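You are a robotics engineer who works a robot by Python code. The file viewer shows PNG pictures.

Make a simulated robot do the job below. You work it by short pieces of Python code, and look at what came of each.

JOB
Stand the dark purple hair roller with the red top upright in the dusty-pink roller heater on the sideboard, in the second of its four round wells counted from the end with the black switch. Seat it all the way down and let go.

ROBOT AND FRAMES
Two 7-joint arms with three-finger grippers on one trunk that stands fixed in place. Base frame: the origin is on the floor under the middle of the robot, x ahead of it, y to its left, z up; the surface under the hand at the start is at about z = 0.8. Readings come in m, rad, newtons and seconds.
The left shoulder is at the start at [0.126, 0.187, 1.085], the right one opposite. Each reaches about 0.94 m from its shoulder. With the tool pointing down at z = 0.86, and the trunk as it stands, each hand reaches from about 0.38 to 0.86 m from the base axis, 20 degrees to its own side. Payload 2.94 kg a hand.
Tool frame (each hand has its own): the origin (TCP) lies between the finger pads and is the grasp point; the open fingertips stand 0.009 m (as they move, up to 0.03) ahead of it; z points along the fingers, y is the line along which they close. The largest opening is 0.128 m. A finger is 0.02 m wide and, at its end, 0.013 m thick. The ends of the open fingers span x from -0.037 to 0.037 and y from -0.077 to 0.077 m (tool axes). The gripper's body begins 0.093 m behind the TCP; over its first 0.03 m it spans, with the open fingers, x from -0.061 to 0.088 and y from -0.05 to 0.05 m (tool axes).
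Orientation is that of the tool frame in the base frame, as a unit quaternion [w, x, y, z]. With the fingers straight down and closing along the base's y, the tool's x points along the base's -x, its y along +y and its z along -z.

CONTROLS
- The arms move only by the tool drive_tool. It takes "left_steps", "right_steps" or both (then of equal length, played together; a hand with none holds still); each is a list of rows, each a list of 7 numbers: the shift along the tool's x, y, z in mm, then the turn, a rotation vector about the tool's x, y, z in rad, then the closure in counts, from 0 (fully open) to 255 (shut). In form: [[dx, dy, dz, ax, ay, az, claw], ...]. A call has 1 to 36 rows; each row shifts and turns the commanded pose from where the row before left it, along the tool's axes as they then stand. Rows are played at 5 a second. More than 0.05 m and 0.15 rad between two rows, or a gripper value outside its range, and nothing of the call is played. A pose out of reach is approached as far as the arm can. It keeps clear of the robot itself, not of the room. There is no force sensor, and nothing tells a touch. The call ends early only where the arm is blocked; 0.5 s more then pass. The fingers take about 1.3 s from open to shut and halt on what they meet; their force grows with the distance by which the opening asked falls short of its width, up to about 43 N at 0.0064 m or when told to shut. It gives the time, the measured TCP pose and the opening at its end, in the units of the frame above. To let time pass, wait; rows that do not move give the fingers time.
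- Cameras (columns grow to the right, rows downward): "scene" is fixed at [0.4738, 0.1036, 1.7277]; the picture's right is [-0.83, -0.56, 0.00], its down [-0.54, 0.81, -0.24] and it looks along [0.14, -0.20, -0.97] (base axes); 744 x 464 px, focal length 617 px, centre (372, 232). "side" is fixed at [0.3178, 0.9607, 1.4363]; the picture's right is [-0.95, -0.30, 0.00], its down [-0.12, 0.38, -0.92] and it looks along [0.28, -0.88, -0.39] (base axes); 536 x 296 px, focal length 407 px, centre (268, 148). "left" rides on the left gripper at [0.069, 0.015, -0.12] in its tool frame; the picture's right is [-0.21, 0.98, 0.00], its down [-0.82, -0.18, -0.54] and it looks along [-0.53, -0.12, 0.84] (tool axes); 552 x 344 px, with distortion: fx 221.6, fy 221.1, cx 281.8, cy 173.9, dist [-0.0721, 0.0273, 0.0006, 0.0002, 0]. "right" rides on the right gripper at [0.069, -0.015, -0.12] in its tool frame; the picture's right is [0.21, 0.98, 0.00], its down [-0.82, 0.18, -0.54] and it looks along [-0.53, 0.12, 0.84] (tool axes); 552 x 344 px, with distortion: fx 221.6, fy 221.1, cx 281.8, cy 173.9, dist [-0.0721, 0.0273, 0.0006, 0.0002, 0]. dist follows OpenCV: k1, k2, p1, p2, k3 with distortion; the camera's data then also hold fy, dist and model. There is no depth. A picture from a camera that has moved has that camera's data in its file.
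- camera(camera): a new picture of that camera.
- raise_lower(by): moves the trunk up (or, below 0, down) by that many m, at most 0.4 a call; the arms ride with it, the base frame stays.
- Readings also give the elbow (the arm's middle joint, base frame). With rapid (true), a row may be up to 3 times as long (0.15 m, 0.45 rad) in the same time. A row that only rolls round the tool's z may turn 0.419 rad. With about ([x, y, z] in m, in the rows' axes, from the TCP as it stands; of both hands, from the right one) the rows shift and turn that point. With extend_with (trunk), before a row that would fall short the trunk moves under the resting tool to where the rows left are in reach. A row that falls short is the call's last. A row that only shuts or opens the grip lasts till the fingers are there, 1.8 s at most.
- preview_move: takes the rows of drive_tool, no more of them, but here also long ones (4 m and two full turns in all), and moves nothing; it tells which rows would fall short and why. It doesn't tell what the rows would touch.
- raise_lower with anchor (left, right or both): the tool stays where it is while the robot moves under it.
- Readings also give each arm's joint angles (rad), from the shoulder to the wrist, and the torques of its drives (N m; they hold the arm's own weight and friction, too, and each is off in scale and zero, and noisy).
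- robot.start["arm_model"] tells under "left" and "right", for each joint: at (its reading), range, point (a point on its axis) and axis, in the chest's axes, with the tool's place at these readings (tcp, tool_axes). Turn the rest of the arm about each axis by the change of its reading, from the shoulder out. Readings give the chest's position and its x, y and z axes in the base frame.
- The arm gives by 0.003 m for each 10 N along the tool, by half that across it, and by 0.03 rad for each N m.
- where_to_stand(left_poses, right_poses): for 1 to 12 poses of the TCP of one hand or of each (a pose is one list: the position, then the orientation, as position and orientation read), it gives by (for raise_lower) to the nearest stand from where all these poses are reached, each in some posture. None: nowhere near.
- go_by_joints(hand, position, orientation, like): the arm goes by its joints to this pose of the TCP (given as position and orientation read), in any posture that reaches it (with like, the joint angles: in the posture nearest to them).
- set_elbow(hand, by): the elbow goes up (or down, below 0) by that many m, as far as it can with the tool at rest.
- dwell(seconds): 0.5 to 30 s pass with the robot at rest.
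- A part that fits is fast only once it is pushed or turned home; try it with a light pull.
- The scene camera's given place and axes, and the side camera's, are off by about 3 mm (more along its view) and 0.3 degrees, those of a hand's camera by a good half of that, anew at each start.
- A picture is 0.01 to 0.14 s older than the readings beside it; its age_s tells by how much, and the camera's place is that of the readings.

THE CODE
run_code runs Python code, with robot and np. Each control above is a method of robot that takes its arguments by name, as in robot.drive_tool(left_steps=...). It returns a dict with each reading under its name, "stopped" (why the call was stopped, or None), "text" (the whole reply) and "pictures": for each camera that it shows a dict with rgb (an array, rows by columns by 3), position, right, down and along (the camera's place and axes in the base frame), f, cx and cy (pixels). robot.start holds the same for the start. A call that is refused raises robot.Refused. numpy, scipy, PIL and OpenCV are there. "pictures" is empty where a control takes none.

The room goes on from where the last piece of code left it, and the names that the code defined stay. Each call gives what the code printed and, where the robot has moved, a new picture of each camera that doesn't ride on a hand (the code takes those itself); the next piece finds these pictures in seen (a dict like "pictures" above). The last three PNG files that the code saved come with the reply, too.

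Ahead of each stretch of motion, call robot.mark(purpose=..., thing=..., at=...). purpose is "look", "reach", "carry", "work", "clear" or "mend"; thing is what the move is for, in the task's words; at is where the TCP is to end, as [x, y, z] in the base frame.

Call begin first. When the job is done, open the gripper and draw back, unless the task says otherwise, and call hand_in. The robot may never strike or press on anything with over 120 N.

Request:
begin()

```text
The code runs in /workdir/runs/start0.
time_s: 0.0
left_position: [0.4622, 0.1585, 1.1475]
left_orientation: [0.0, -0.001, 1.0, 0.0]
left_width: 0.1278
left_joint angles: [2.499, 1.395, -1.045, 1.929, -0.96, 2.011, -1.857]
left_joint torques: [16.47, 1.16, 6.81, -4.11, 0.44, -0.1, -0.15]
left_elbow: [0.3537, 0.4379, 1.2242]
right_position: [0.502, -0.1855, 1.1197]
right_orientation: [0.001, 0.001, 1.0, 0.0]
right_width: 0.128
right_joint angles: [2.361, 1.417, -1.002, 1.88, -1.079, 2.011, -1.984]
right_joint torques: [21.56, 1.18, 9.23, -4.46, 0.09, 0.04, 0.01]
right_elbow: [0.3573, -0.4461, 1.1993]
trunk travel left (down, up): [-0.275, 0.272]
chest position: [0.0781, -0.0006, 1.074]
chest axes: [[0.8114, -0.0002, -0.5845], [0.0002, 1.0, 0.0], [0.5845, -0.0001, 0.8114]]
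at 0 s; pictures: scene, side
```

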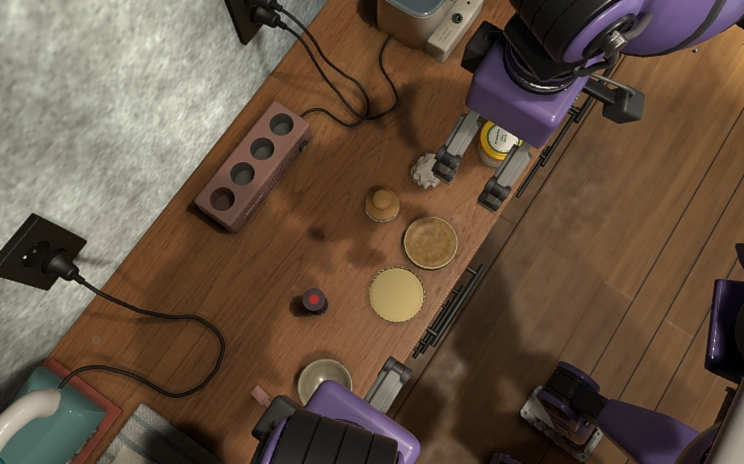

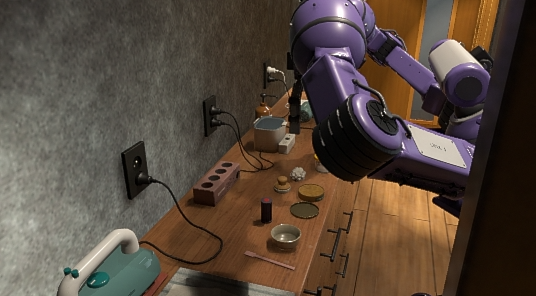

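```python
from PIL import Image
import json
print(robot.start.keys())
P=robot.start['pictures']
for k,v in P.items():
    print(k,{a:b for a,b in v.items() if a!='rgb'})
def save(rgb,name,box=None,s=1):
    im=Image.fromarray(np.asarray(rgb).astype(np.uint8))
    if box: im=im.crop(box)
    im=im.resize((int(im.width*s),int(im.height*s)),Image.BICUBIC)
    im.save(name)
save(P['scene']['rgb'],'a.png',(170,80,400,340),4)
save(P['side']['rgb'],'b.png',(170,130,350,270),6)
L=robot.camera(camera='left');R=robot.camera(camera='right')
print(L['text'])
print({a:b for a,b in L['pictures']['left'].items() if a!='rgb'})
print({a:b for a,b in R['pictures']['right'].items() if a!='rgb'})
im=np.vstack([L['pictures']['left']['rgb'],R['pictures']['right']['rgb']])
save(im,'c.png',None,2)
print(robot.start['arm_model'])
```

```text
dict_keys(['stopped', 'text', 'time_s', 'left_position', 'left_orientation', 'left_width', 'left_joint angles', 'left_joint torques', 'left_elbow', 'right_position', 'right_orientation', 'right_width', 'right_joint angles', 'right_joint torques', 'right_elbow', 'trunk travel left (down, up)', 'chest position', 'chest axes', 'pictures', 'arm_model'])
scene {'position': array([0.4738, 0.1036, 1.7277]), 'right': array([-0.8304, -0.5572,  0.    ]), 'down': array([-0.5405,  0.8055, -0.243 ]), 'along': array([ 0.1354, -0.2018, -0.97  ]), 'f': 616.7, 'cx': 372.0, 'cy': 232.0, 'age_s': 0.06}
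right {'position': array([ 0.4302, -0.1998,  1.2377]), 'right': array([-0.2137,  0.9769,  0.0014]), 'down': array([0.8212, 0.1788, 0.5419]), 'along': array([ 0.5291,  0.1169, -0.8405]), 'f': 221.6, 'cx': 281.8, 'cy': 173.9, 'fy': 221.1, 'dist': array([-0.0721,  0.0273,  0.0006,  0.0002,  0.    ]), 'model': 'radial', 'age_s': 0.039}
left {'position': array([0.392 , 0.1743, 1.268 ]), 'right': array([0.2137, 0.9769, 0.0014]), 'down': array([ 0.821 , -0.1803,  0.5418]), 'along': array([ 0.5295, -0.1146, -0.8405]), 'f': 221.6, 'cx': 281.8, 'cy': 173.9, 'fy': 221.1, 'dist': array([-0.0721,  0.0273,  0.0006,  0.0002,  0.    ]), 'model': 'radial', 'age_s': 0.028}
side {'position': array([0.3178, 0.9607, 1.4363]), 'right': array([-0.9534, -0.3018,  0.    ]), 'down': array([-0.119 ,  0.3761, -0.9189]), 'along': array([ 0.2773, -0.8761, -0.3945]), 'f': 406.6, 'cx': 268.0, 'cy': 148.0, 'age_s': 0.048}
taken
{'position': array([0.392 , 0.1743, 1.268 ]), 'right': array([0.2137, 0.9769, 0.0014]), 'down': array([ 0.821 , -0.1803,  0.5418]), 'along': array([ 0.5295, -0.1146, -0.8405]), 'f': 221.6, 'cx': 281.8, 'cy': 173.9, 'fy': 221.1, 'dist': array([-0.0721,  0.0273,  0.0006,  0.0002,  0.    ]), 'model': 'radial', 'age_s': 0.028}
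{'position': array([ 0.4302, -0.1998,  1.2377]), 'right': array([-0.2137,  0.9769,  0.0014]), 'down': array([0.8212, 0.1788, 0.5419]), 'along': array([ 0.5291,  0.1169, -0.8405]), 'f': 221.6, 'cx': 281.8, 'cy': 173.9, 'fy': 221.1, 'dist': array([-0.0721,  0.0273,  0.0006,  0.0002,  0.    ]), 'model': 'radial', 'age_s': 0.039}
{'left': {'at': [2.50001, 1.39399, -1.0458, 1.92824, -0.95941, 2.00992, -1.8572], 'range': [[-1.15192, 2.96706], [-0.40143, 2.56563], [-2.56563, 2.56563], [0.03491, 2.51327], [-2.86234, 2.86234], [-2.00713, 2.00713], [-3.00197, 3.00197]], 'point': [[0.02, 0.1256, 0.0], [0.0329, 0.1871, 0.0371], [0.0629, 0.2679, 0.1041], [0.1347, 0.4362, 0.2842], [0.139, 0.3574, 0.3637], [0.1296, 0.1591, 0.4768], [0.1617, 0.1591, 0.4322]], 'axis': [[0.0, -0.9553, -0.2955], [-0.8011, -0.1769, 0.5717], [-0.2747, -0.7401, -0.6138], [0.9598, -0.1721, -0.2219], [0.0412, 0.868, -0.4949], [0.7783, 0.2827, 0.5606], [-0.5846, 0.0006, 0.8113]], 'slides': [False, False, False, False, False, False, False], 'tcp': [0.2687, 0.159, 0.2837], 'tool_axes': [[-0.8113, -0.0003, -0.5846], [0.0001, 1.0, -0.0006], [0.5846, -0.0006, -0.8113]]}, 'right': {'at': [2.36213, 1.41686, -1.00112, 1.88059, -1.07879, 2.00992, -1.98479], 'range': [[-1.15192, 2.96706], [-0.40143, 2.56563], [-2.56563, 2.56563], [0.03491, 2.51327], [-2.86234, 2.86234], [-2.00713, 2.00713], [-3.00197, 3.00197]], 'point': [[0.02, -0.1256, 0.0], [0.0352, -0.1877, 0.0352], [0.0688, -0.2714, 0.0968], [0.152, -0.4472, 0.2644], [0.1676, -0.375, 0.3486], [0.1784, -0.1859, 0.4763], [0.2106, -0.1859, 0.4317]], 'axis': [[0.0, -0.9553, 0.2955], [0.7113, -0.2077, -0.6715], [0.3082, -0.7664, 0.5636], [-0.9397, -0.153, 0.3059], [0.0472, 0.8278, 0.5591], [-0.7424, 0.4035, -0.5347], [0.5848, 0.0009, -0.8112]], 'slides': [False, False, False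, False, False, False, False], 'tcp': [0.3176, -0.1857, 0.2833], 'tool_axes': [[-0.8112, 0.0014, -0.5848], [0.0006, 1.0, 0.0015], [0.5848, 0.0009, -0.8112]]}}
at 0 s; pictures: a.png, b.png, c.png
```

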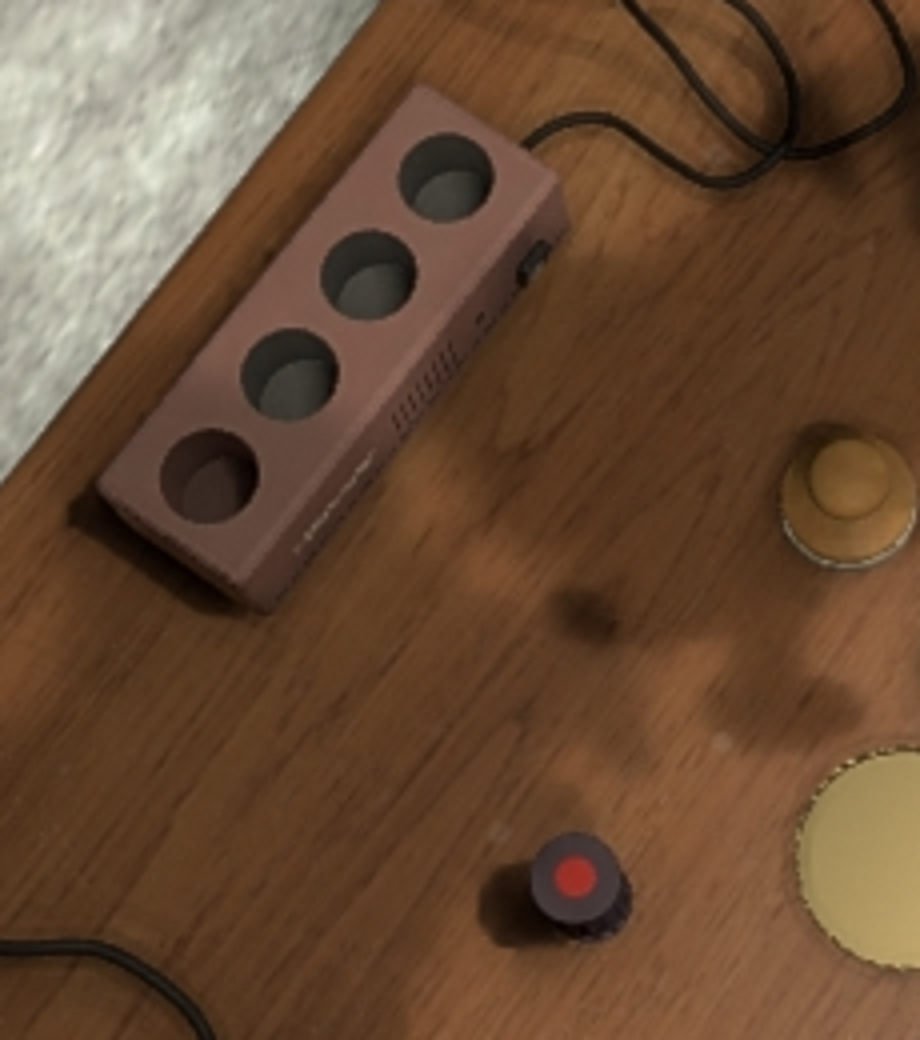

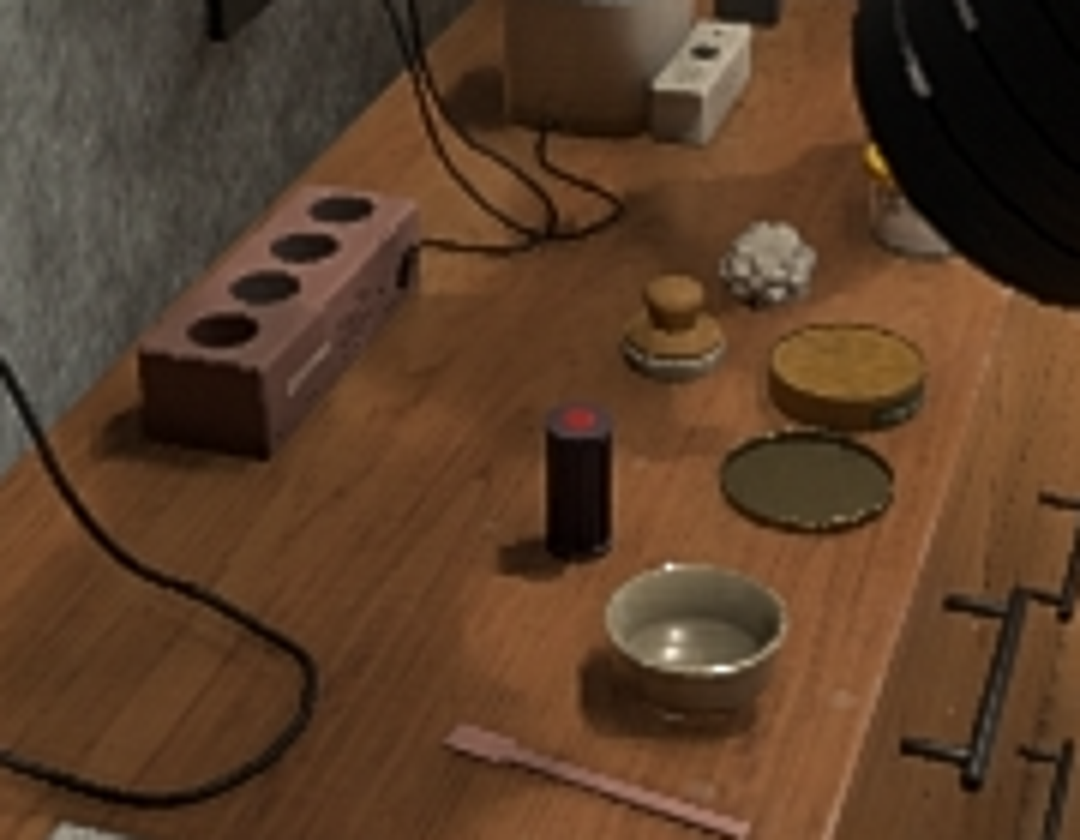

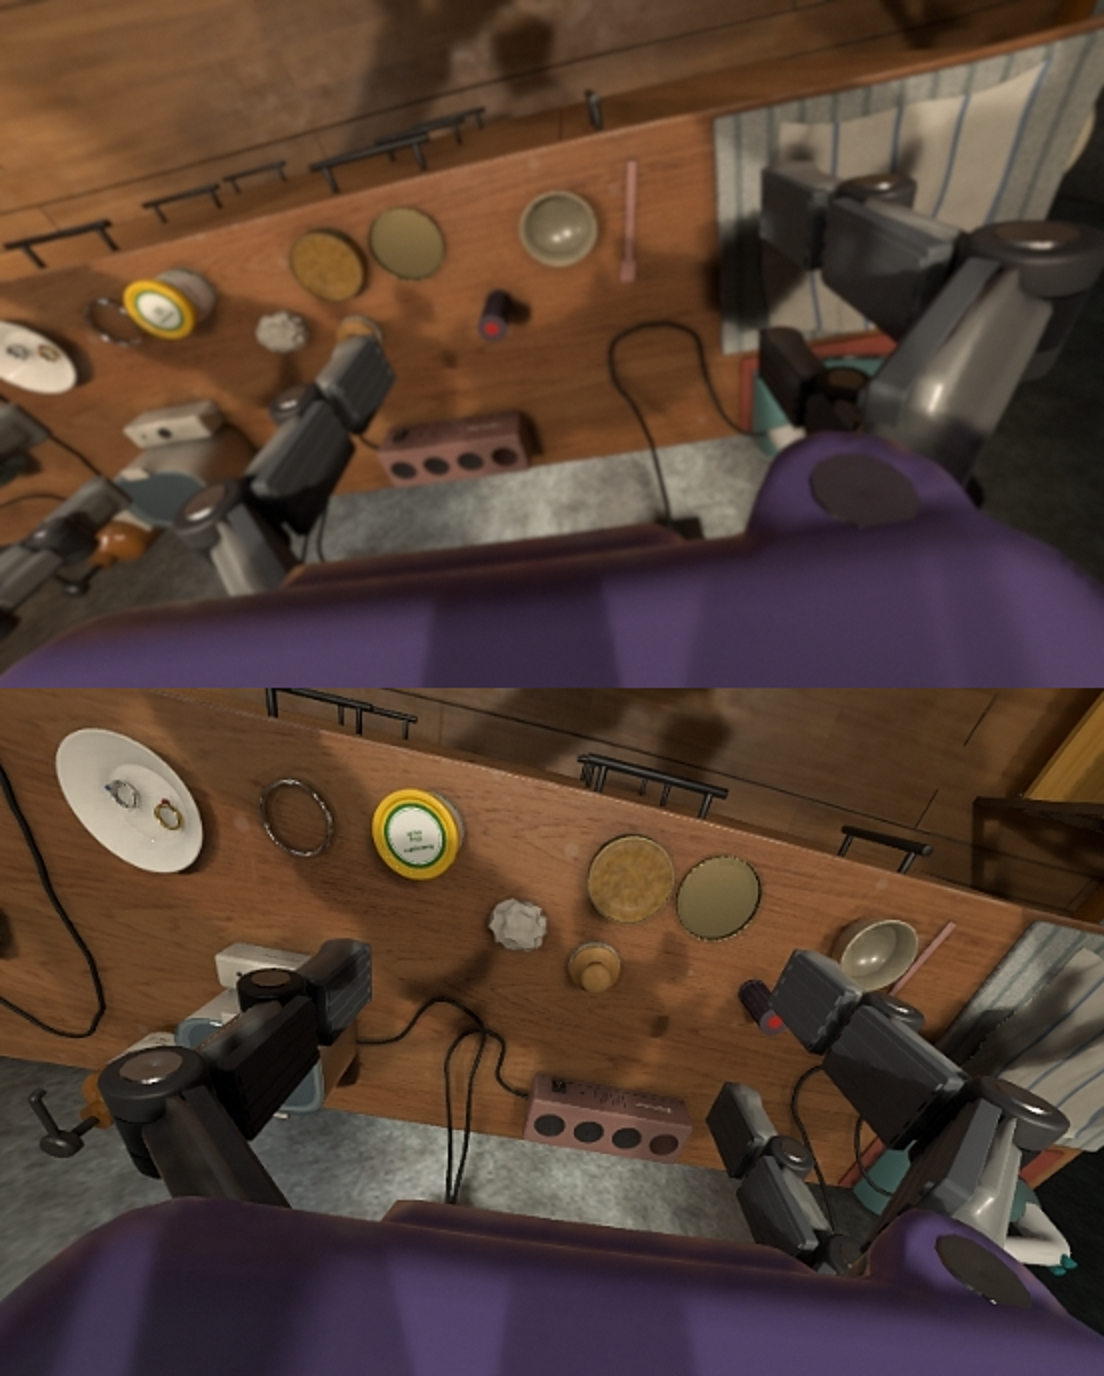

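```python
import cv2
from scipy.spatial.transform import Rotation as Ro
from scipy.optimize import least_squares
def ray(c,u,v):
    if 'dist' in c:
        K=np.array([[c['f'],0,c['cx']],[0,c['fy'],c['cy']],[0,0,1]])
        x,y=cv2.undistortPoints(np.array([[[u,v]]],float),K,np.array(c['dist']))[0,0]
    else:
        x,y=(u-c['cx'])/c['f'],(v-c['cy'])/c['f']
    d=x*np.array(c['right'])+y*np.array(c['down'])+np.array(c['along'])
    return np.array(c['position']),d/np.linalg.norm(d)
def proj(c,p):
    p=np.atleast_2d(p)-c['position']
    x=p@c['right']/(p@c['along']);y=p@c['down']/(p@c['along'])
    if 'dist' in c:
        k1,k2,p1,p2,k3=c['dist'];r=x*x+y*y;s=1+k1*r+k2*r*r
        x,y=x*s+2*p1*x*y+p2*(r+2*x*x),y*s+p1*(r+2*y*y)+2*p2*x*y
    return np.c_[c['f']*x+c['cx'],c.get('fy',c['f'])*y+c['cy']]
def onz(c,u,v,z):
    o,d=ray(c,u,v);return o+d*(z-o[2])/d[2]
def tri(obs):
    A=np.zeros((3,3));b=np.zeros(3)
    for c,u,v in obs:
        o,d=ray(c,u,v);M=np.eye(3)-np.outer(d,d);A+=M;b+=M@o
    p=np.linalg.solve(A,b)
    return p,[np.round(proj(c,p)[0]-[u,v],2) for c,u,v in obs]
S0,D0,L0,R0=P['scene'],P['side'],P['left'],P['right']
# pixel coords: continuous, pixel i spans [i,i+1]
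sc=lambda x,y:(170+x/4,80+y/4)
sd=lambda x,y:(170+x/6,130+y/6)
pts={'top':[(S0,*sc(575,877)),(D0,*sd(579,418)),(L0,493/2,328/2),(R0,774/2,(1022-688)/2)],
'w1':[(S0,*sc(446,178)),(D0,*sd(341,209)),(L0,403/2,470/2),(R0,548/2,(1125-688)/2)],
'w2':[(S0,*sc(369,275)),(D0,*sd(304,247)),(L0,436/2,465/2),(R0,588/2,(1131-688)/2)],
'w3':[(S0,*sc(290,374)),(D0,*sd(265,287)),(L0,470/2,461/2),(R0,626/2,(1138-688)/2)],
'w4':[(S0,*sc(210,476)),(D0,*sd(223,330)),(L0,504/2,456/2),(R0,664/2,(1144-688)/2)]}
for k,o in pts.items():
    print(k,tri(o),tri(o[:2]))
save(S0['rgb'],'a.png',(290,275,340,325),18)
save(D0['rgb'],'b.png',(245,185,290,235),18)
save(S0['rgb'],'c.png',(225,105,320,200),10)
```

```text
top (array([0.60579289, 0.0514057 , 0.87047851]), [array([0.5 , 0.82]), array([1.45, 1.46]), array([-0.61,  1.44]), array([-0.16,  1.94])]) (array([0.60810778, 0.05144293, 0.87432151]), [array([-1.13, -0.46]), array([0.62, 0.1 ])])
w1 (array([ 0.8018914 , -0.13922712,  0.85803312]), [array([0.24, 1.14]), array([1.43, 1.59]), array([0.14, 1.28]), array([-0.98,  1.92])]) (array([ 0.80392301, -0.13870544,  0.86301236]), [array([-1.52, -0.64]), array([0.74, 0.2 ])])
w2 (array([ 0.80231817, -0.09081944,  0.85780838]), [array([0.39, 1.61]), array([1.54, 1.68]), array([0.19, 1.4 ]), array([-1.17,  2.06])]) (array([ 0.80497876, -0.09105927,  0.8624976 ]), [array([-1.48, -0.61]), array([0.73, 0.2 ])])
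w3 (array([ 0.80331077, -0.04273913,  0.85825625]), [array([0.39, 1.57]), array([1.43, 1.6 ]), array([0.09, 1.28]), array([-1.03,  1.93])]) (array([ 0.80582958, -0.04323439,  0.86245141]), [array([-1.35, -0.53]), array([0.67, 0.19])])
w4 (array([0.80346532, 0.00550193, 0.85866766]), [array([0.6 , 1.72]), array([1.59, 1.56]), array([0.4 , 1.32]), array([-1.22,  1.92])]) (array([0.80651578, 0.00478211, 0.86234289]), [array([-1.35, -0.51]), array([0.68, 0.2 ])])
at 0 s; pictures: a.png, b.png, c.png
```

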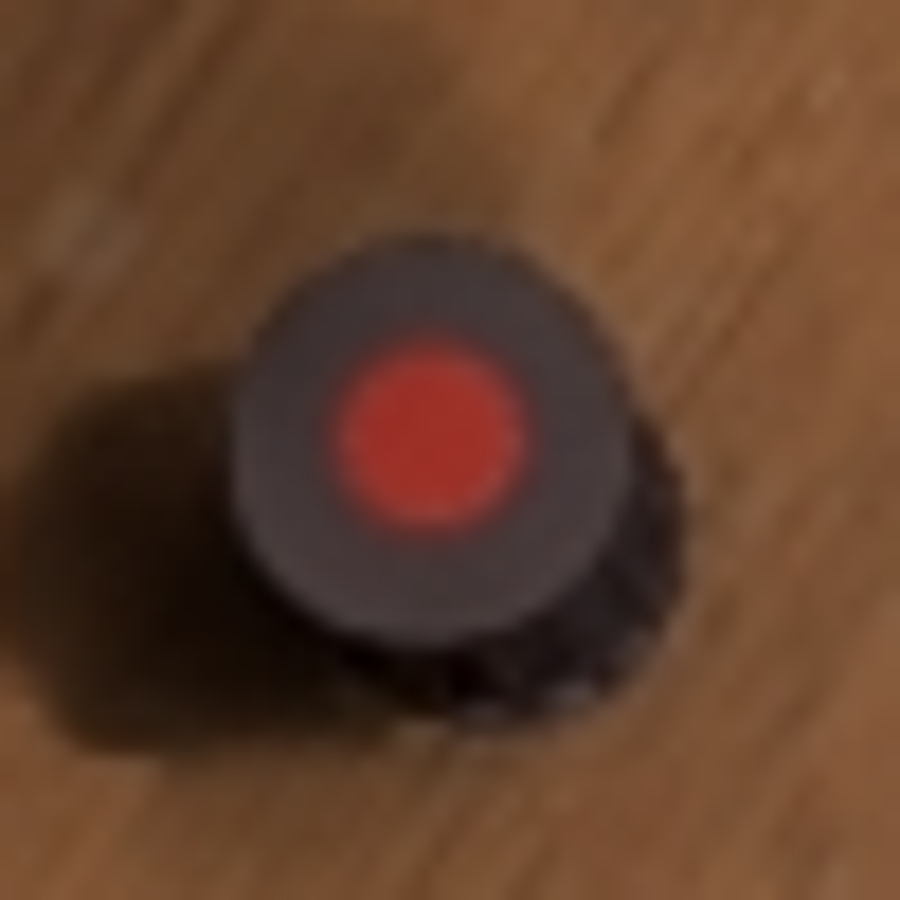

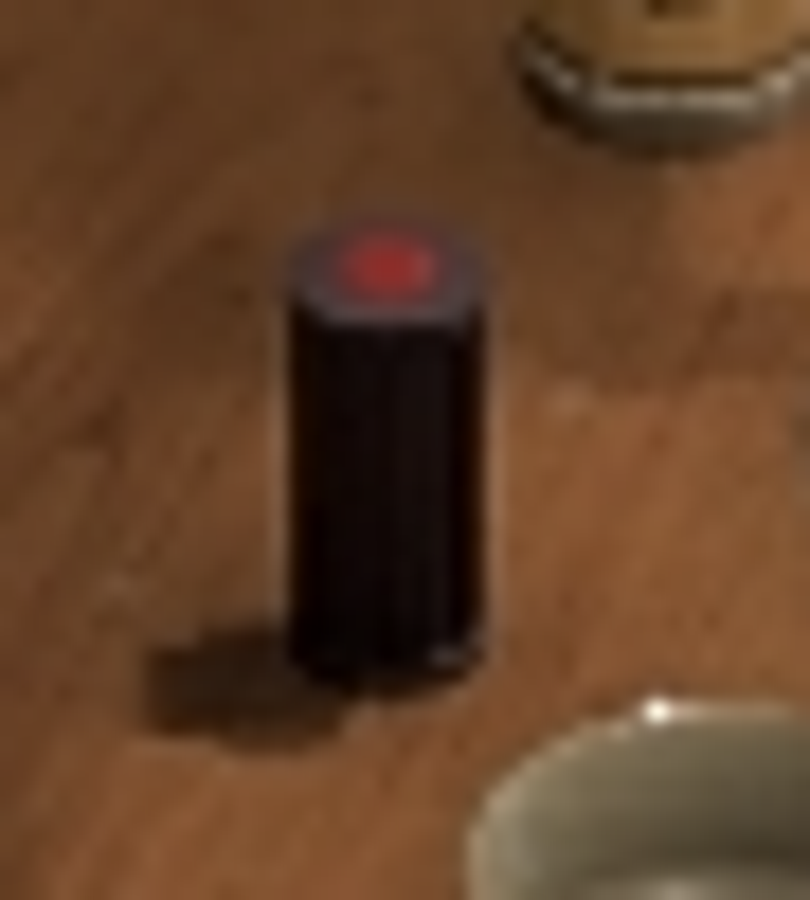

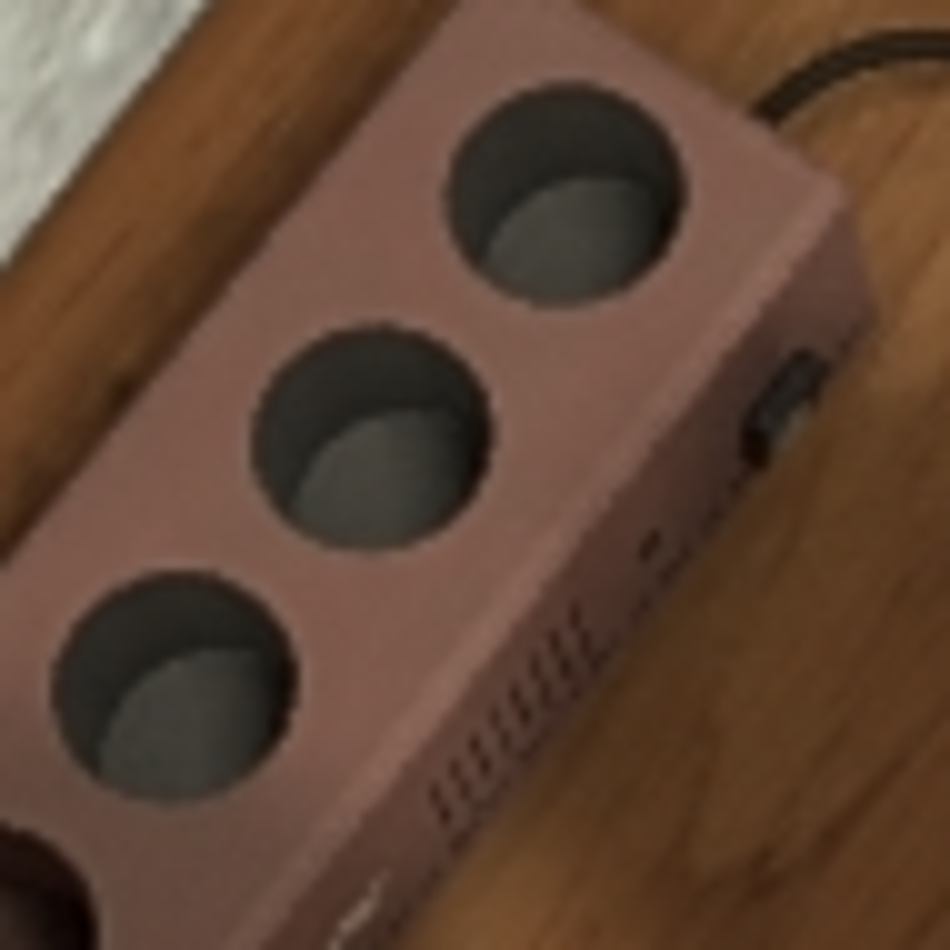

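```python
save(S0['rgb'],'a.png',(410,20,650,230),4.5)
save(R0['rgb'],'b.png',(0,60,552,344),2.6)
save(D0['rgb'],'c.png',(180,30,360,190),6)
# wall line on the sideboard
for uv in [(170+380/4,80),(170,80+485/4),(120,265),(325,2)]:
    print(onz(S0,*uv,0.802))
for uv in [(170+470/6,130),(170,130+478/6)]:
    print(onz(D0,*uv,0.802))
print('roller base', [ (z,proj(D0,[0.608,0.0514,z])) for z in (0.80,0.805,0.81)], (245+385/18,185+650/18))
print('w2 bottom',[(z,(proj(S0,[0.805,-0.091,z])-proj(S0,[0.805,-0.091,0.8625]))*10) for z in (0.81,0.82,0.83)])
```

```text
[ 0.89356736 -0.20526023  0.802     ]
[0.89355445 0.04614435 0.802     ]
[0.89361353 0.16856786 0.802     ]
[ 0.89515461 -0.38036879  0.802     ]
[ 0.90703467 -0.61357728  0.802     ]
[0.89884703 0.07397699 0.802     ]
roller base [(0.8, array([[267.18907824, 223.03011838]])), (0.805, array([[267.18765789, 221.50268908]])), (0.81, array([[267.18623255, 219.96989971]]))] (266.3888888888889, 221.11111111111111)
w2 bottom [(0.81, array([[ 58.15903125, 124.57120003]])), (0.82, array([[ 47.55457539, 101.85744839]])), (0.83, array([[36.73467296, 78.68223034]]))]
at 0 s; pictures: a.png, b.png, c.png
```

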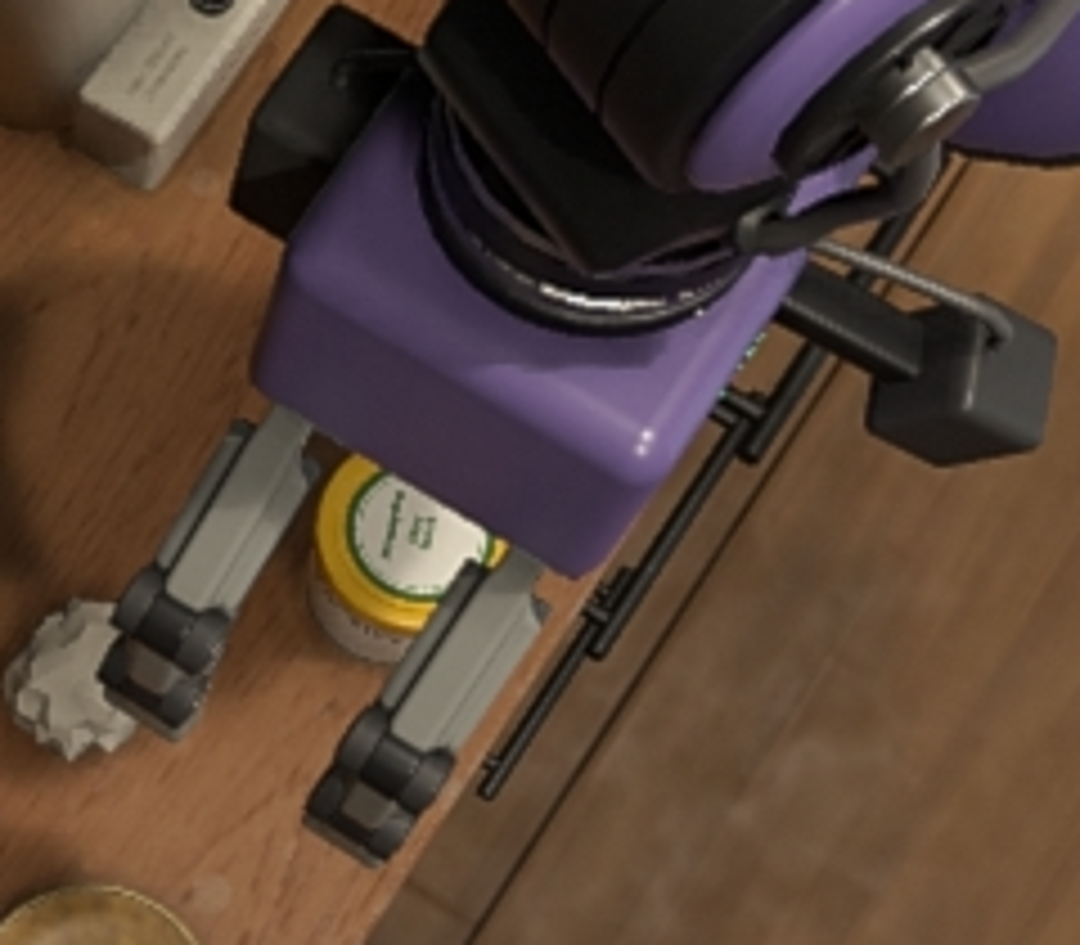

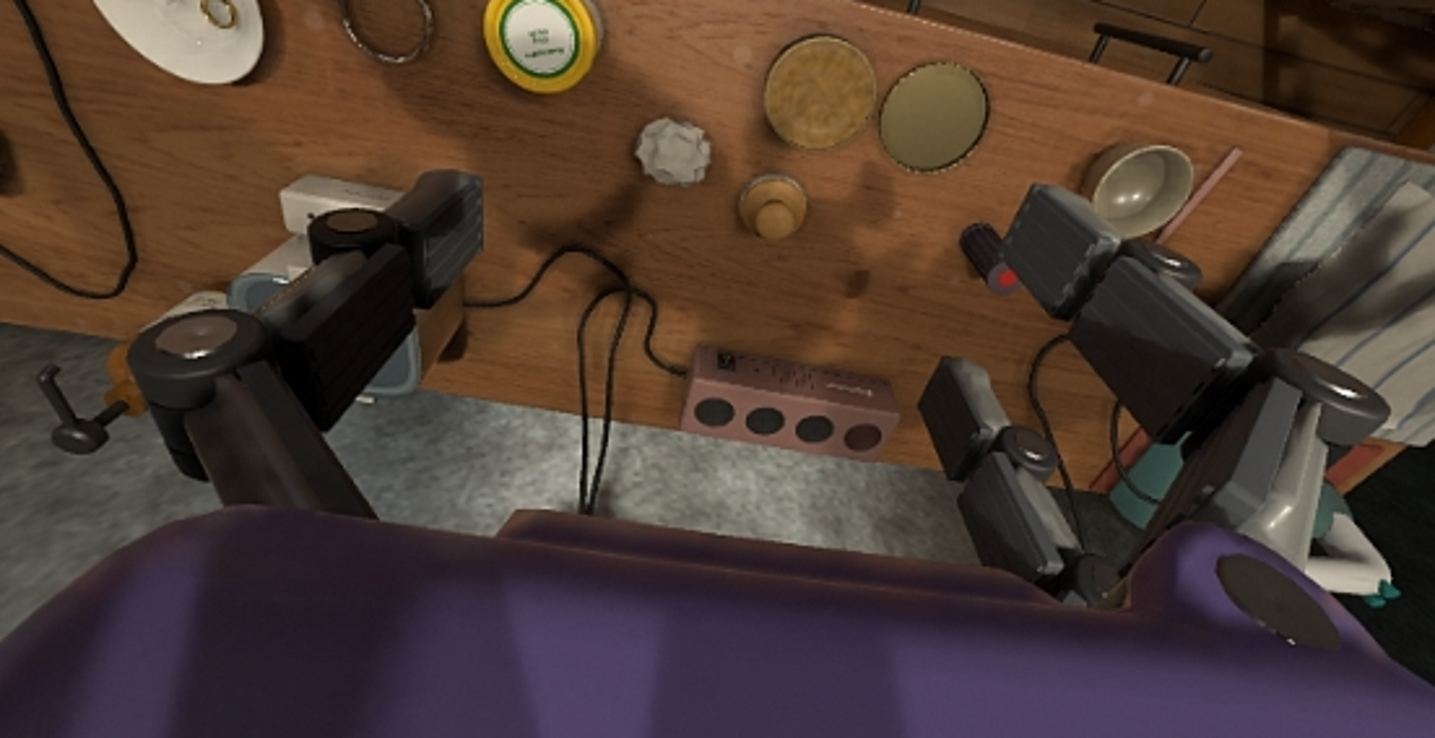

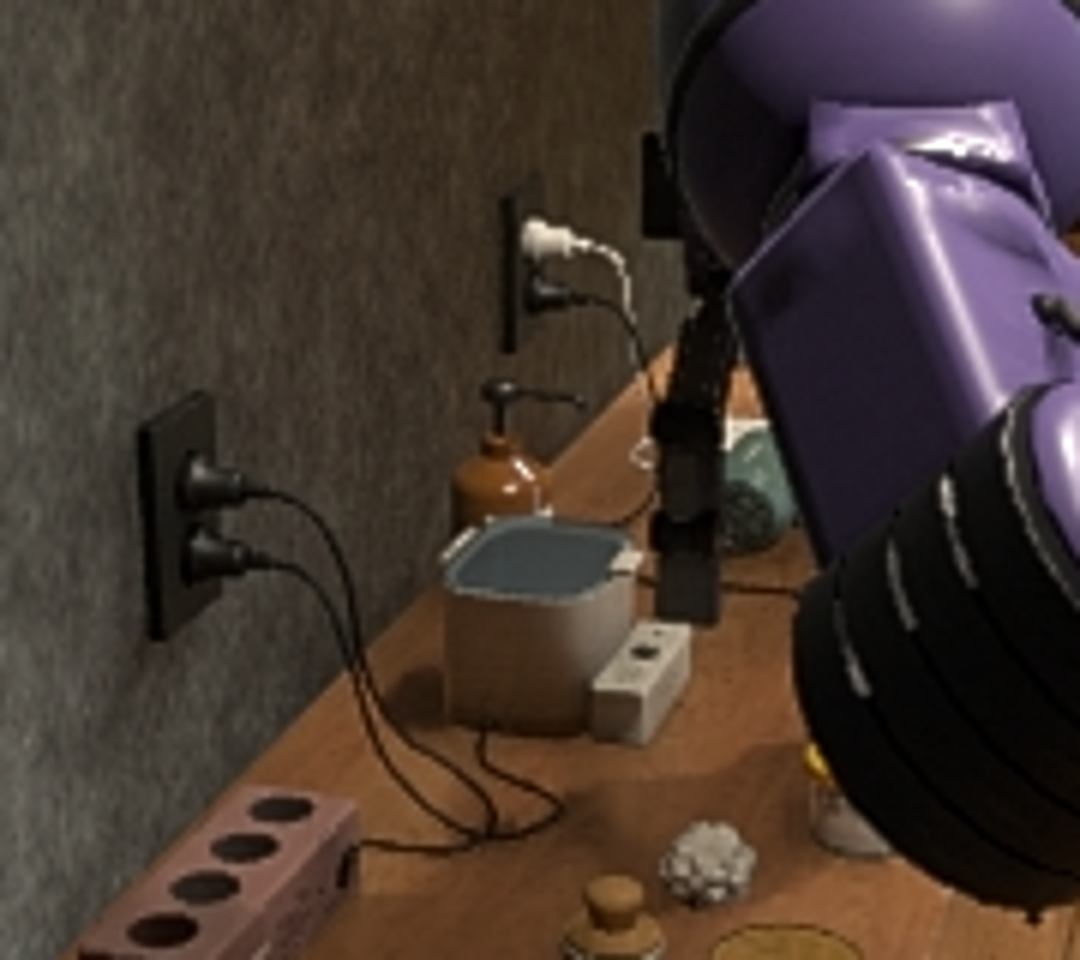

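```python
def q2R(q): return Ro.from_quat([q[1],q[2],q[3],q[0]])
def R2q(R):
    q=R.as_quat();return [q[3],q[0],q[1],q[2]]
DOWN=q2R([0,0,1,0])
def rows_from(p0,R0_,poses):
    rows=[];p=np.array(p0,float);Rr=R0_
    for pp,RR,c in poses:
        d=Rr.inv().apply(np.array(pp)-p)*1000
        a=(Rr.inv()*RR).as_rotvec()
        rows.append([*map(float,d),*map(float,a),float(round(c))]);p=np.array(pp,float);Rr=RR
    return rows
cur_p=np.array(robot.start['right_position']);cur_R=q2R(robot.start['right_orientation'])
way=[([0.607,0.051,0.925],DOWN,110),([0.607,0.051,0.875],DOWN,110),([0.607,0.051,0.96],DOWN,110),([0.803,-0.091,0.955],DOWN,110),([0.803,-0.091,0.885],DOWN,110),([0.803,-0.091,0.96],DOWN,110),([0.70,-0.13,1.02],DOWN,110)]
r=robot.preview_move(right_steps=rows_from(cur_p,cur_R,way))
print(r['text'])
print(robot.where_to_stand(right_poses=[list(w[0])+R2q(w[1]) for w in way])['text'])
```

```text
every row is in reach
by: None
at 0 s; pictures: scene, side
```

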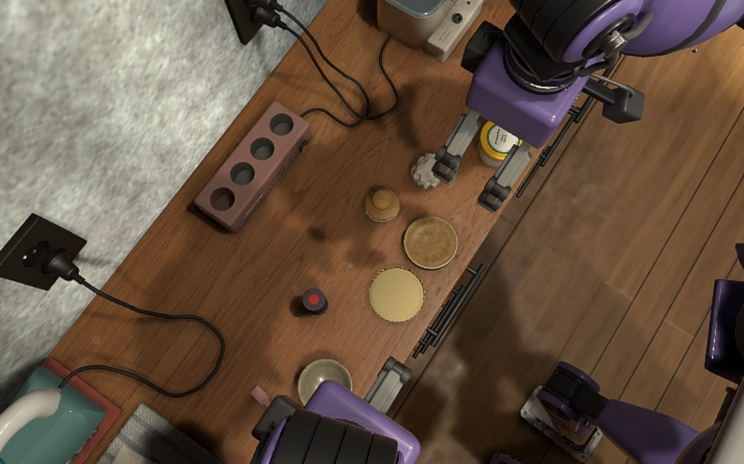

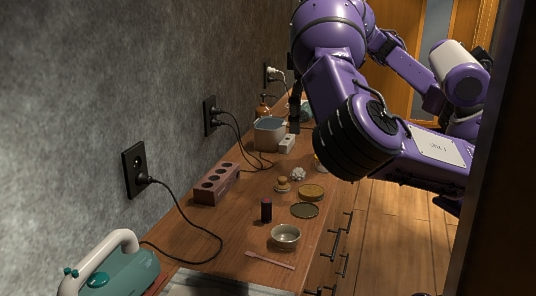

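```python
for w in way:
    print(w[0],robot.where_to_stand(right_poses=[list(w[0])+R2q(w[1])])['text'])
for x in (0.82,0.84,0.86):
    print(x,robot.preview_move(right_steps=rows_from(cur_p,cur_R,way[:3]+[([x,-0.091,0.955],DOWN,110),([x,-0.091,0.885],DOWN,110)]))['text'])
```

```text
[0.607, 0.051, 0.925] by: 0.0
[0.607, 0.051, 0.875] by: 0.0
[0.607, 0.051, 0.96] by: 0.0
[0.803, -0.091, 0.955] by: None
[0.803, -0.091, 0.885] by: None
[0.803, -0.091, 0.96] by: None
[0.7, -0.13, 1.02] by: 0.0
0.82 right hand would fall short: row 4 (row 4: the arm is stretched; short by 0.007 m and 0.0 rad; another posture of the arm reaches the last pose; with extend_with the robot looks for a place from which the rows are in reach)
0.84 right hand would fall short: row 4, 5 (row 4: the arm is stretched; short by 0.032 m and 0.0 rad; the last pose is in reach with the trunk moved by -0.15 m; with extend_with the robot looks for a place from which the rows are in reach)
0.86 right hand would fall short: row 4, 5 (row 4: the arm is stretched; short by 0.055 m and 0.0 rad; no clear posture reaches the last pose from here; it does with the tool turned by [0.367, -0.367, 0.0] rad about the base axes; with extend_with the robot looks for a place from which the rows are in reach)
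at 0 s; pictures: scene, side
```

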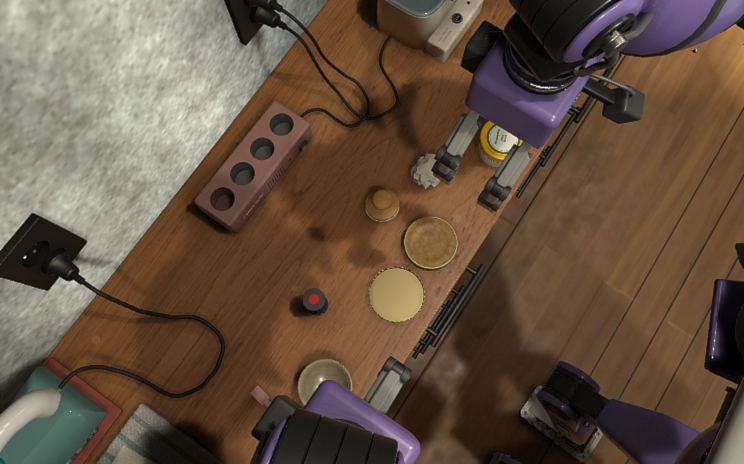

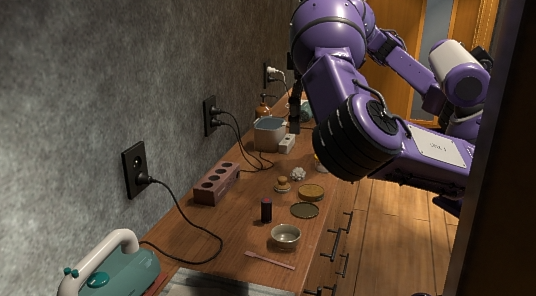

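```python
from scipy.spatial.transform import Slerp
def tilt(deg): return Ro.from_rotvec([0,-np.radians(deg),0])*DOWN
def bez(ctrl,n,Ra,Rb,ca,cb,cfrac=(0,1)):
    ctrl=np.array(ctrl,float)
    def B(t):
        c=ctrl.copy()
        while len(c)>1: c=c[:-1]*(1-t)+c[1:]*t
        return c[0]
    ts=np.linspace(0,1,400);pp=np.array([B(t) for t in ts])
    s=np.r_[0,np.cumsum(np.linalg.norm(np.diff(pp,axis=0),axis=1))];s/=s[-1]
    sl=Slerp([0,1],Ro.concatenate([Ra,Rb]));out=[]
    for i in range(1,n+1):
        u=0.5-0.5*np.cos(np.pi*i/n)
        cu=np.clip((i/n-cfrac[0])/(cfrac[1]-cfrac[0]),0,1)
        out.append((B(np.interp(u,s,ts)),sl(min(u,1.0)),ca+(cb-ca)*cu))
    return out
RT=tilt(8)
goal=np.array([0.602,0.051,0.93])
poses=bez([cur_p,[0.60,0.02,1.02],goal],14,cur_R,RT,0,130,(0,0.8))
rows=rows_from(cur_p,cur_R,poses)
print(robot.preview_move(right_steps=rows)['text'])
robot.mark(purpose='reach',thing='dark purple hair roller with the red top',at=goal.tolist())
r=robot.drive_tool(right_steps=rows);print(r['text'])
cmd_p,cmd_R=goal.copy(),RT
R1=robot.camera(camera='right')['pictures']['right'];L1=robot.camera(camera='left')['pictures']['left']
save(R1['rgb'],'a.png',None,2.6);save(L1['rgb'],'b.png',None,2.6)
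```

```text
every row is in reach
time_s: 3.2
left_position: [0.4622, 0.1584, 1.1475]
left_orientation: [0.0, -0.001, 1.0, 0.0]
left_width: 0.1278
left_joint angles: [2.506, 1.391, -1.044, 1.923, -0.956, 2.016, -1.855]
left_joint torques: [15.83, 1.66, 7.05, -4.11, 0.45, -0.12, -0.15]
left_elbow: [0.3545, 0.4357, 1.2236]
right_position: [0.6024, 0.0516, 0.9274]
right_orientation: [0.067, 0.001, 0.998, 0.001]
right_width: 0.0632
right_joint angles: [2.307, 0.834, -1.358, 1.696, -1.499, 1.562, -1.763]
right_joint torques: [30.91, 4.47, 11.76, -1.89, -0.14, -0.03, 0.02]
right_elbow: [0.4769, -0.2755, 1.1521]
right joints allow a turn about the tool's z of: [4.712, -1.222]
trunk travel left (down, up): [-0.275, 0.272]
chest position: [0.0783, -0.0003, 1.0711]
chest axes: [[0.81, 0.0, -0.5865], [0.0, 1.0, 0.0], [0.5865, 0.0, 0.81]]
at 3 s; pictures: scene, side, a.png, b.png
```

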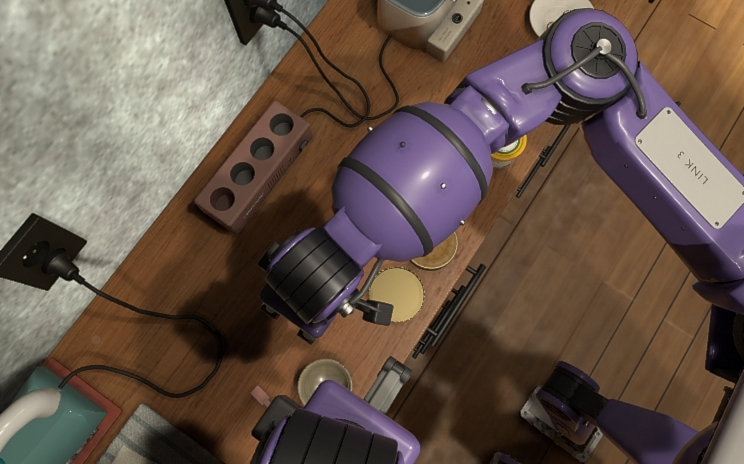

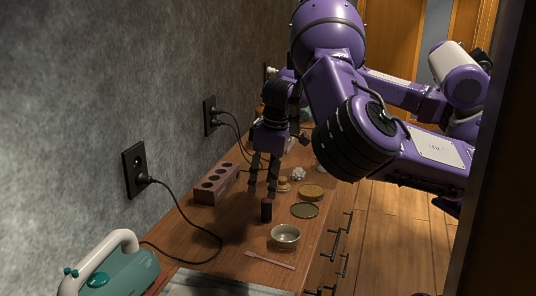

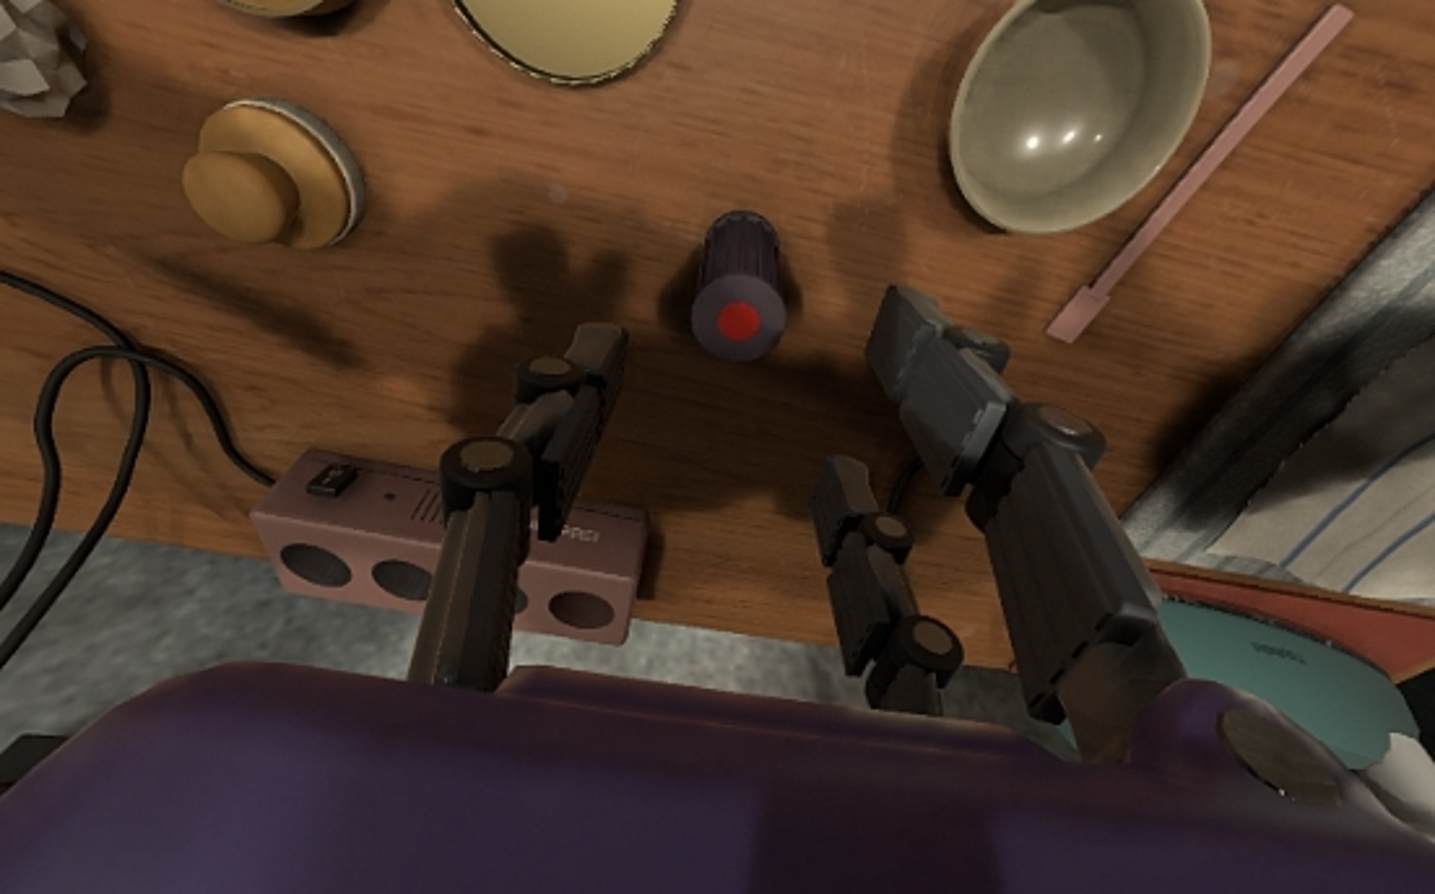

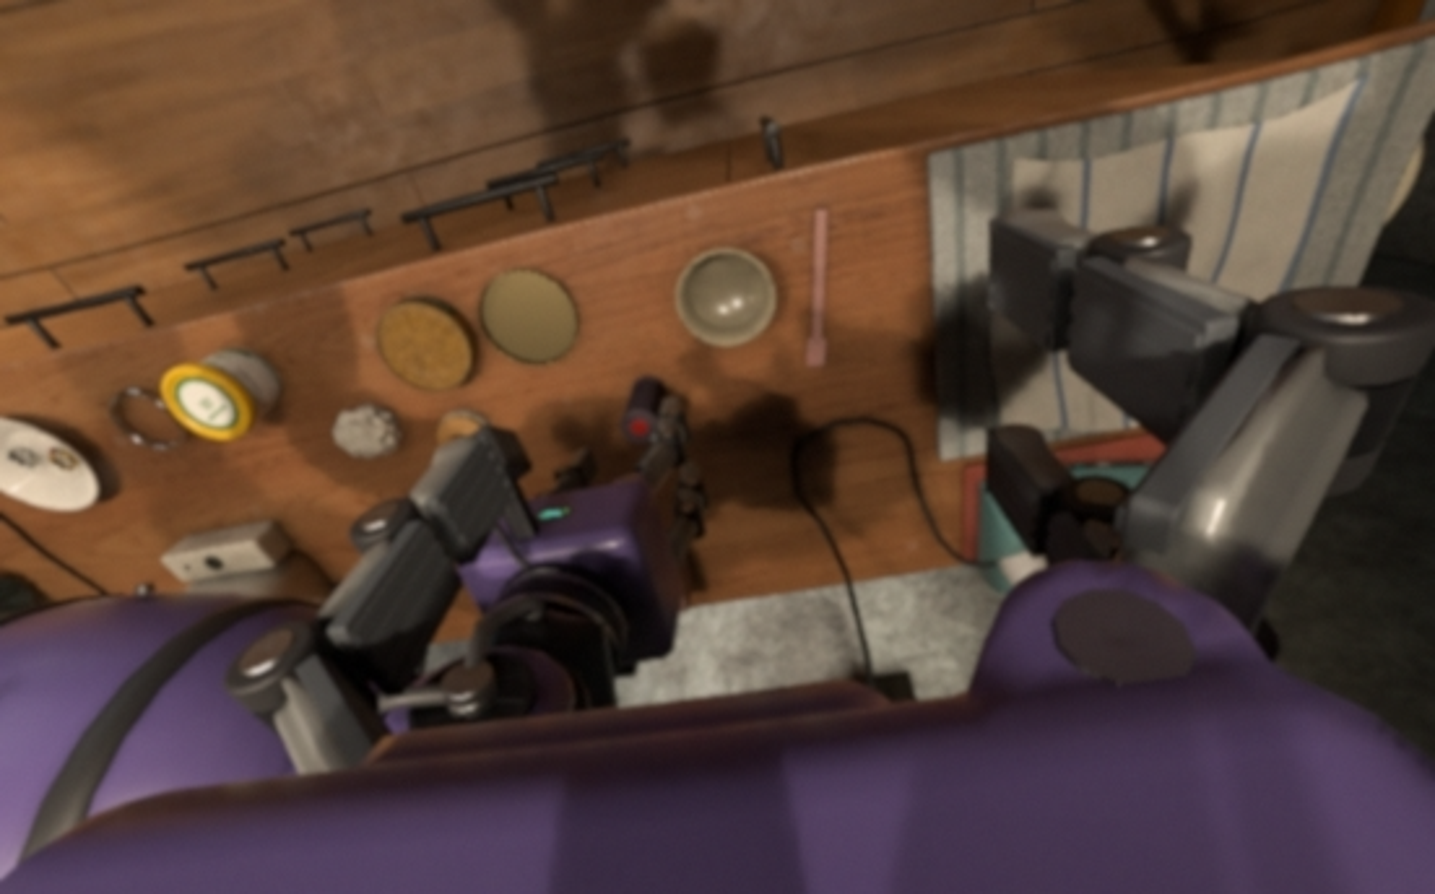

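```python
def tool_cam(c,r,h='right'):
    Rr=q2R(r[h+'_orientation']);p=np.array(r[h+'_position'])
    d=dict(c);d['position']=Rr.inv().apply(c['position']-p)
    for k in('right','down','along'): d[k]=Rr.inv().apply(c[k])
    return d
r1=r
T1=tool_cam(R1,r1);print({k:T1[k] for k in('position','right','down','along')})
def onplane(c,u,v,ax,val):
    o,d=ray(c,u,v);return o+d*(val-o[ax])/d[ax]
for uv in [(893,285),(866,350),(826,458),(808,500),(927,335),(893,402)]:
    print(uv,onplane(T1,uv[0]/2.6,uv[1]/2.6,1,0.0316).round(4))
T0=tool_cam(R0,robot.start)
for uv in [(1033,185),(1001,250),(942,357),(919,403)]:
    print('open',uv,onplane(T0,uv[0]/2.6,uv[1]/2.6+60,1,0.064).round(4))
o=[(S0,290+430/18,275+438/18),(D0,245+386/18,185+266/18),(L0,493/2,328/2),(R0,1009/2.6,278/2.6+60),(R1,738.5/2.6,321/2.6)]
print(tri(o));print(tri([o[3],o[4]]),tri([o[1],o[4]]))
save(R1['rgb'],'a.png',(200,70,400,260),6)
save(seen['side']['rgb'],'b.png',(230,110,320,235),9)
```

```text
{'position': array([ 0.06888674, -0.0147211 , -0.12122709]), 'right': array([ 0.21307453,  0.97705385, -0.00191747]), 'down': array([-0.82277847,  0.17835658, -0.53958766]), 'along': array([-0.52677416,  0.11655507,  0.84191545])}
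(893, 285) [0.0382 0.0316 0.0154]
(866, 350) [0.0199 0.0316 0.018 ]
(826, 458) [-0.0149  0.0316  0.0186]
(808, 500) [-0.0325  0.0316  0.0211]
(927, 335) [ 0.037   0.0316 -0.0144]
(893, 402) [ 0.02    0.0316 -0.0113]
open (1033, 185) [0.0389 0.064  0.0053]
open (1001, 250) [0.0218 0.064  0.0047]
open (942, 357) [-0.0133  0.064   0.0059]
open (919, 403) [-0.0303  0.064   0.0052]
(array([0.60485656, 0.0522703 , 0.87096185]), [array([0.52, 1.58]), array([1.73, 1.4 ]), array([-0.38,  1.11]), array([-0.53,  1.83]), array([-1.05,  2.08])])
(array([0.60250152, 0.05275913, 0.86936296]), [array([-0.09,  0.46]), array([ 0.16, -1.17])]) (array([0.60611548, 0.05271127, 0.87297417]), [array([1.24, 0.76]), array([-0.9 ,  4.65])])
at 3 s; pictures: a.png, b.png
```

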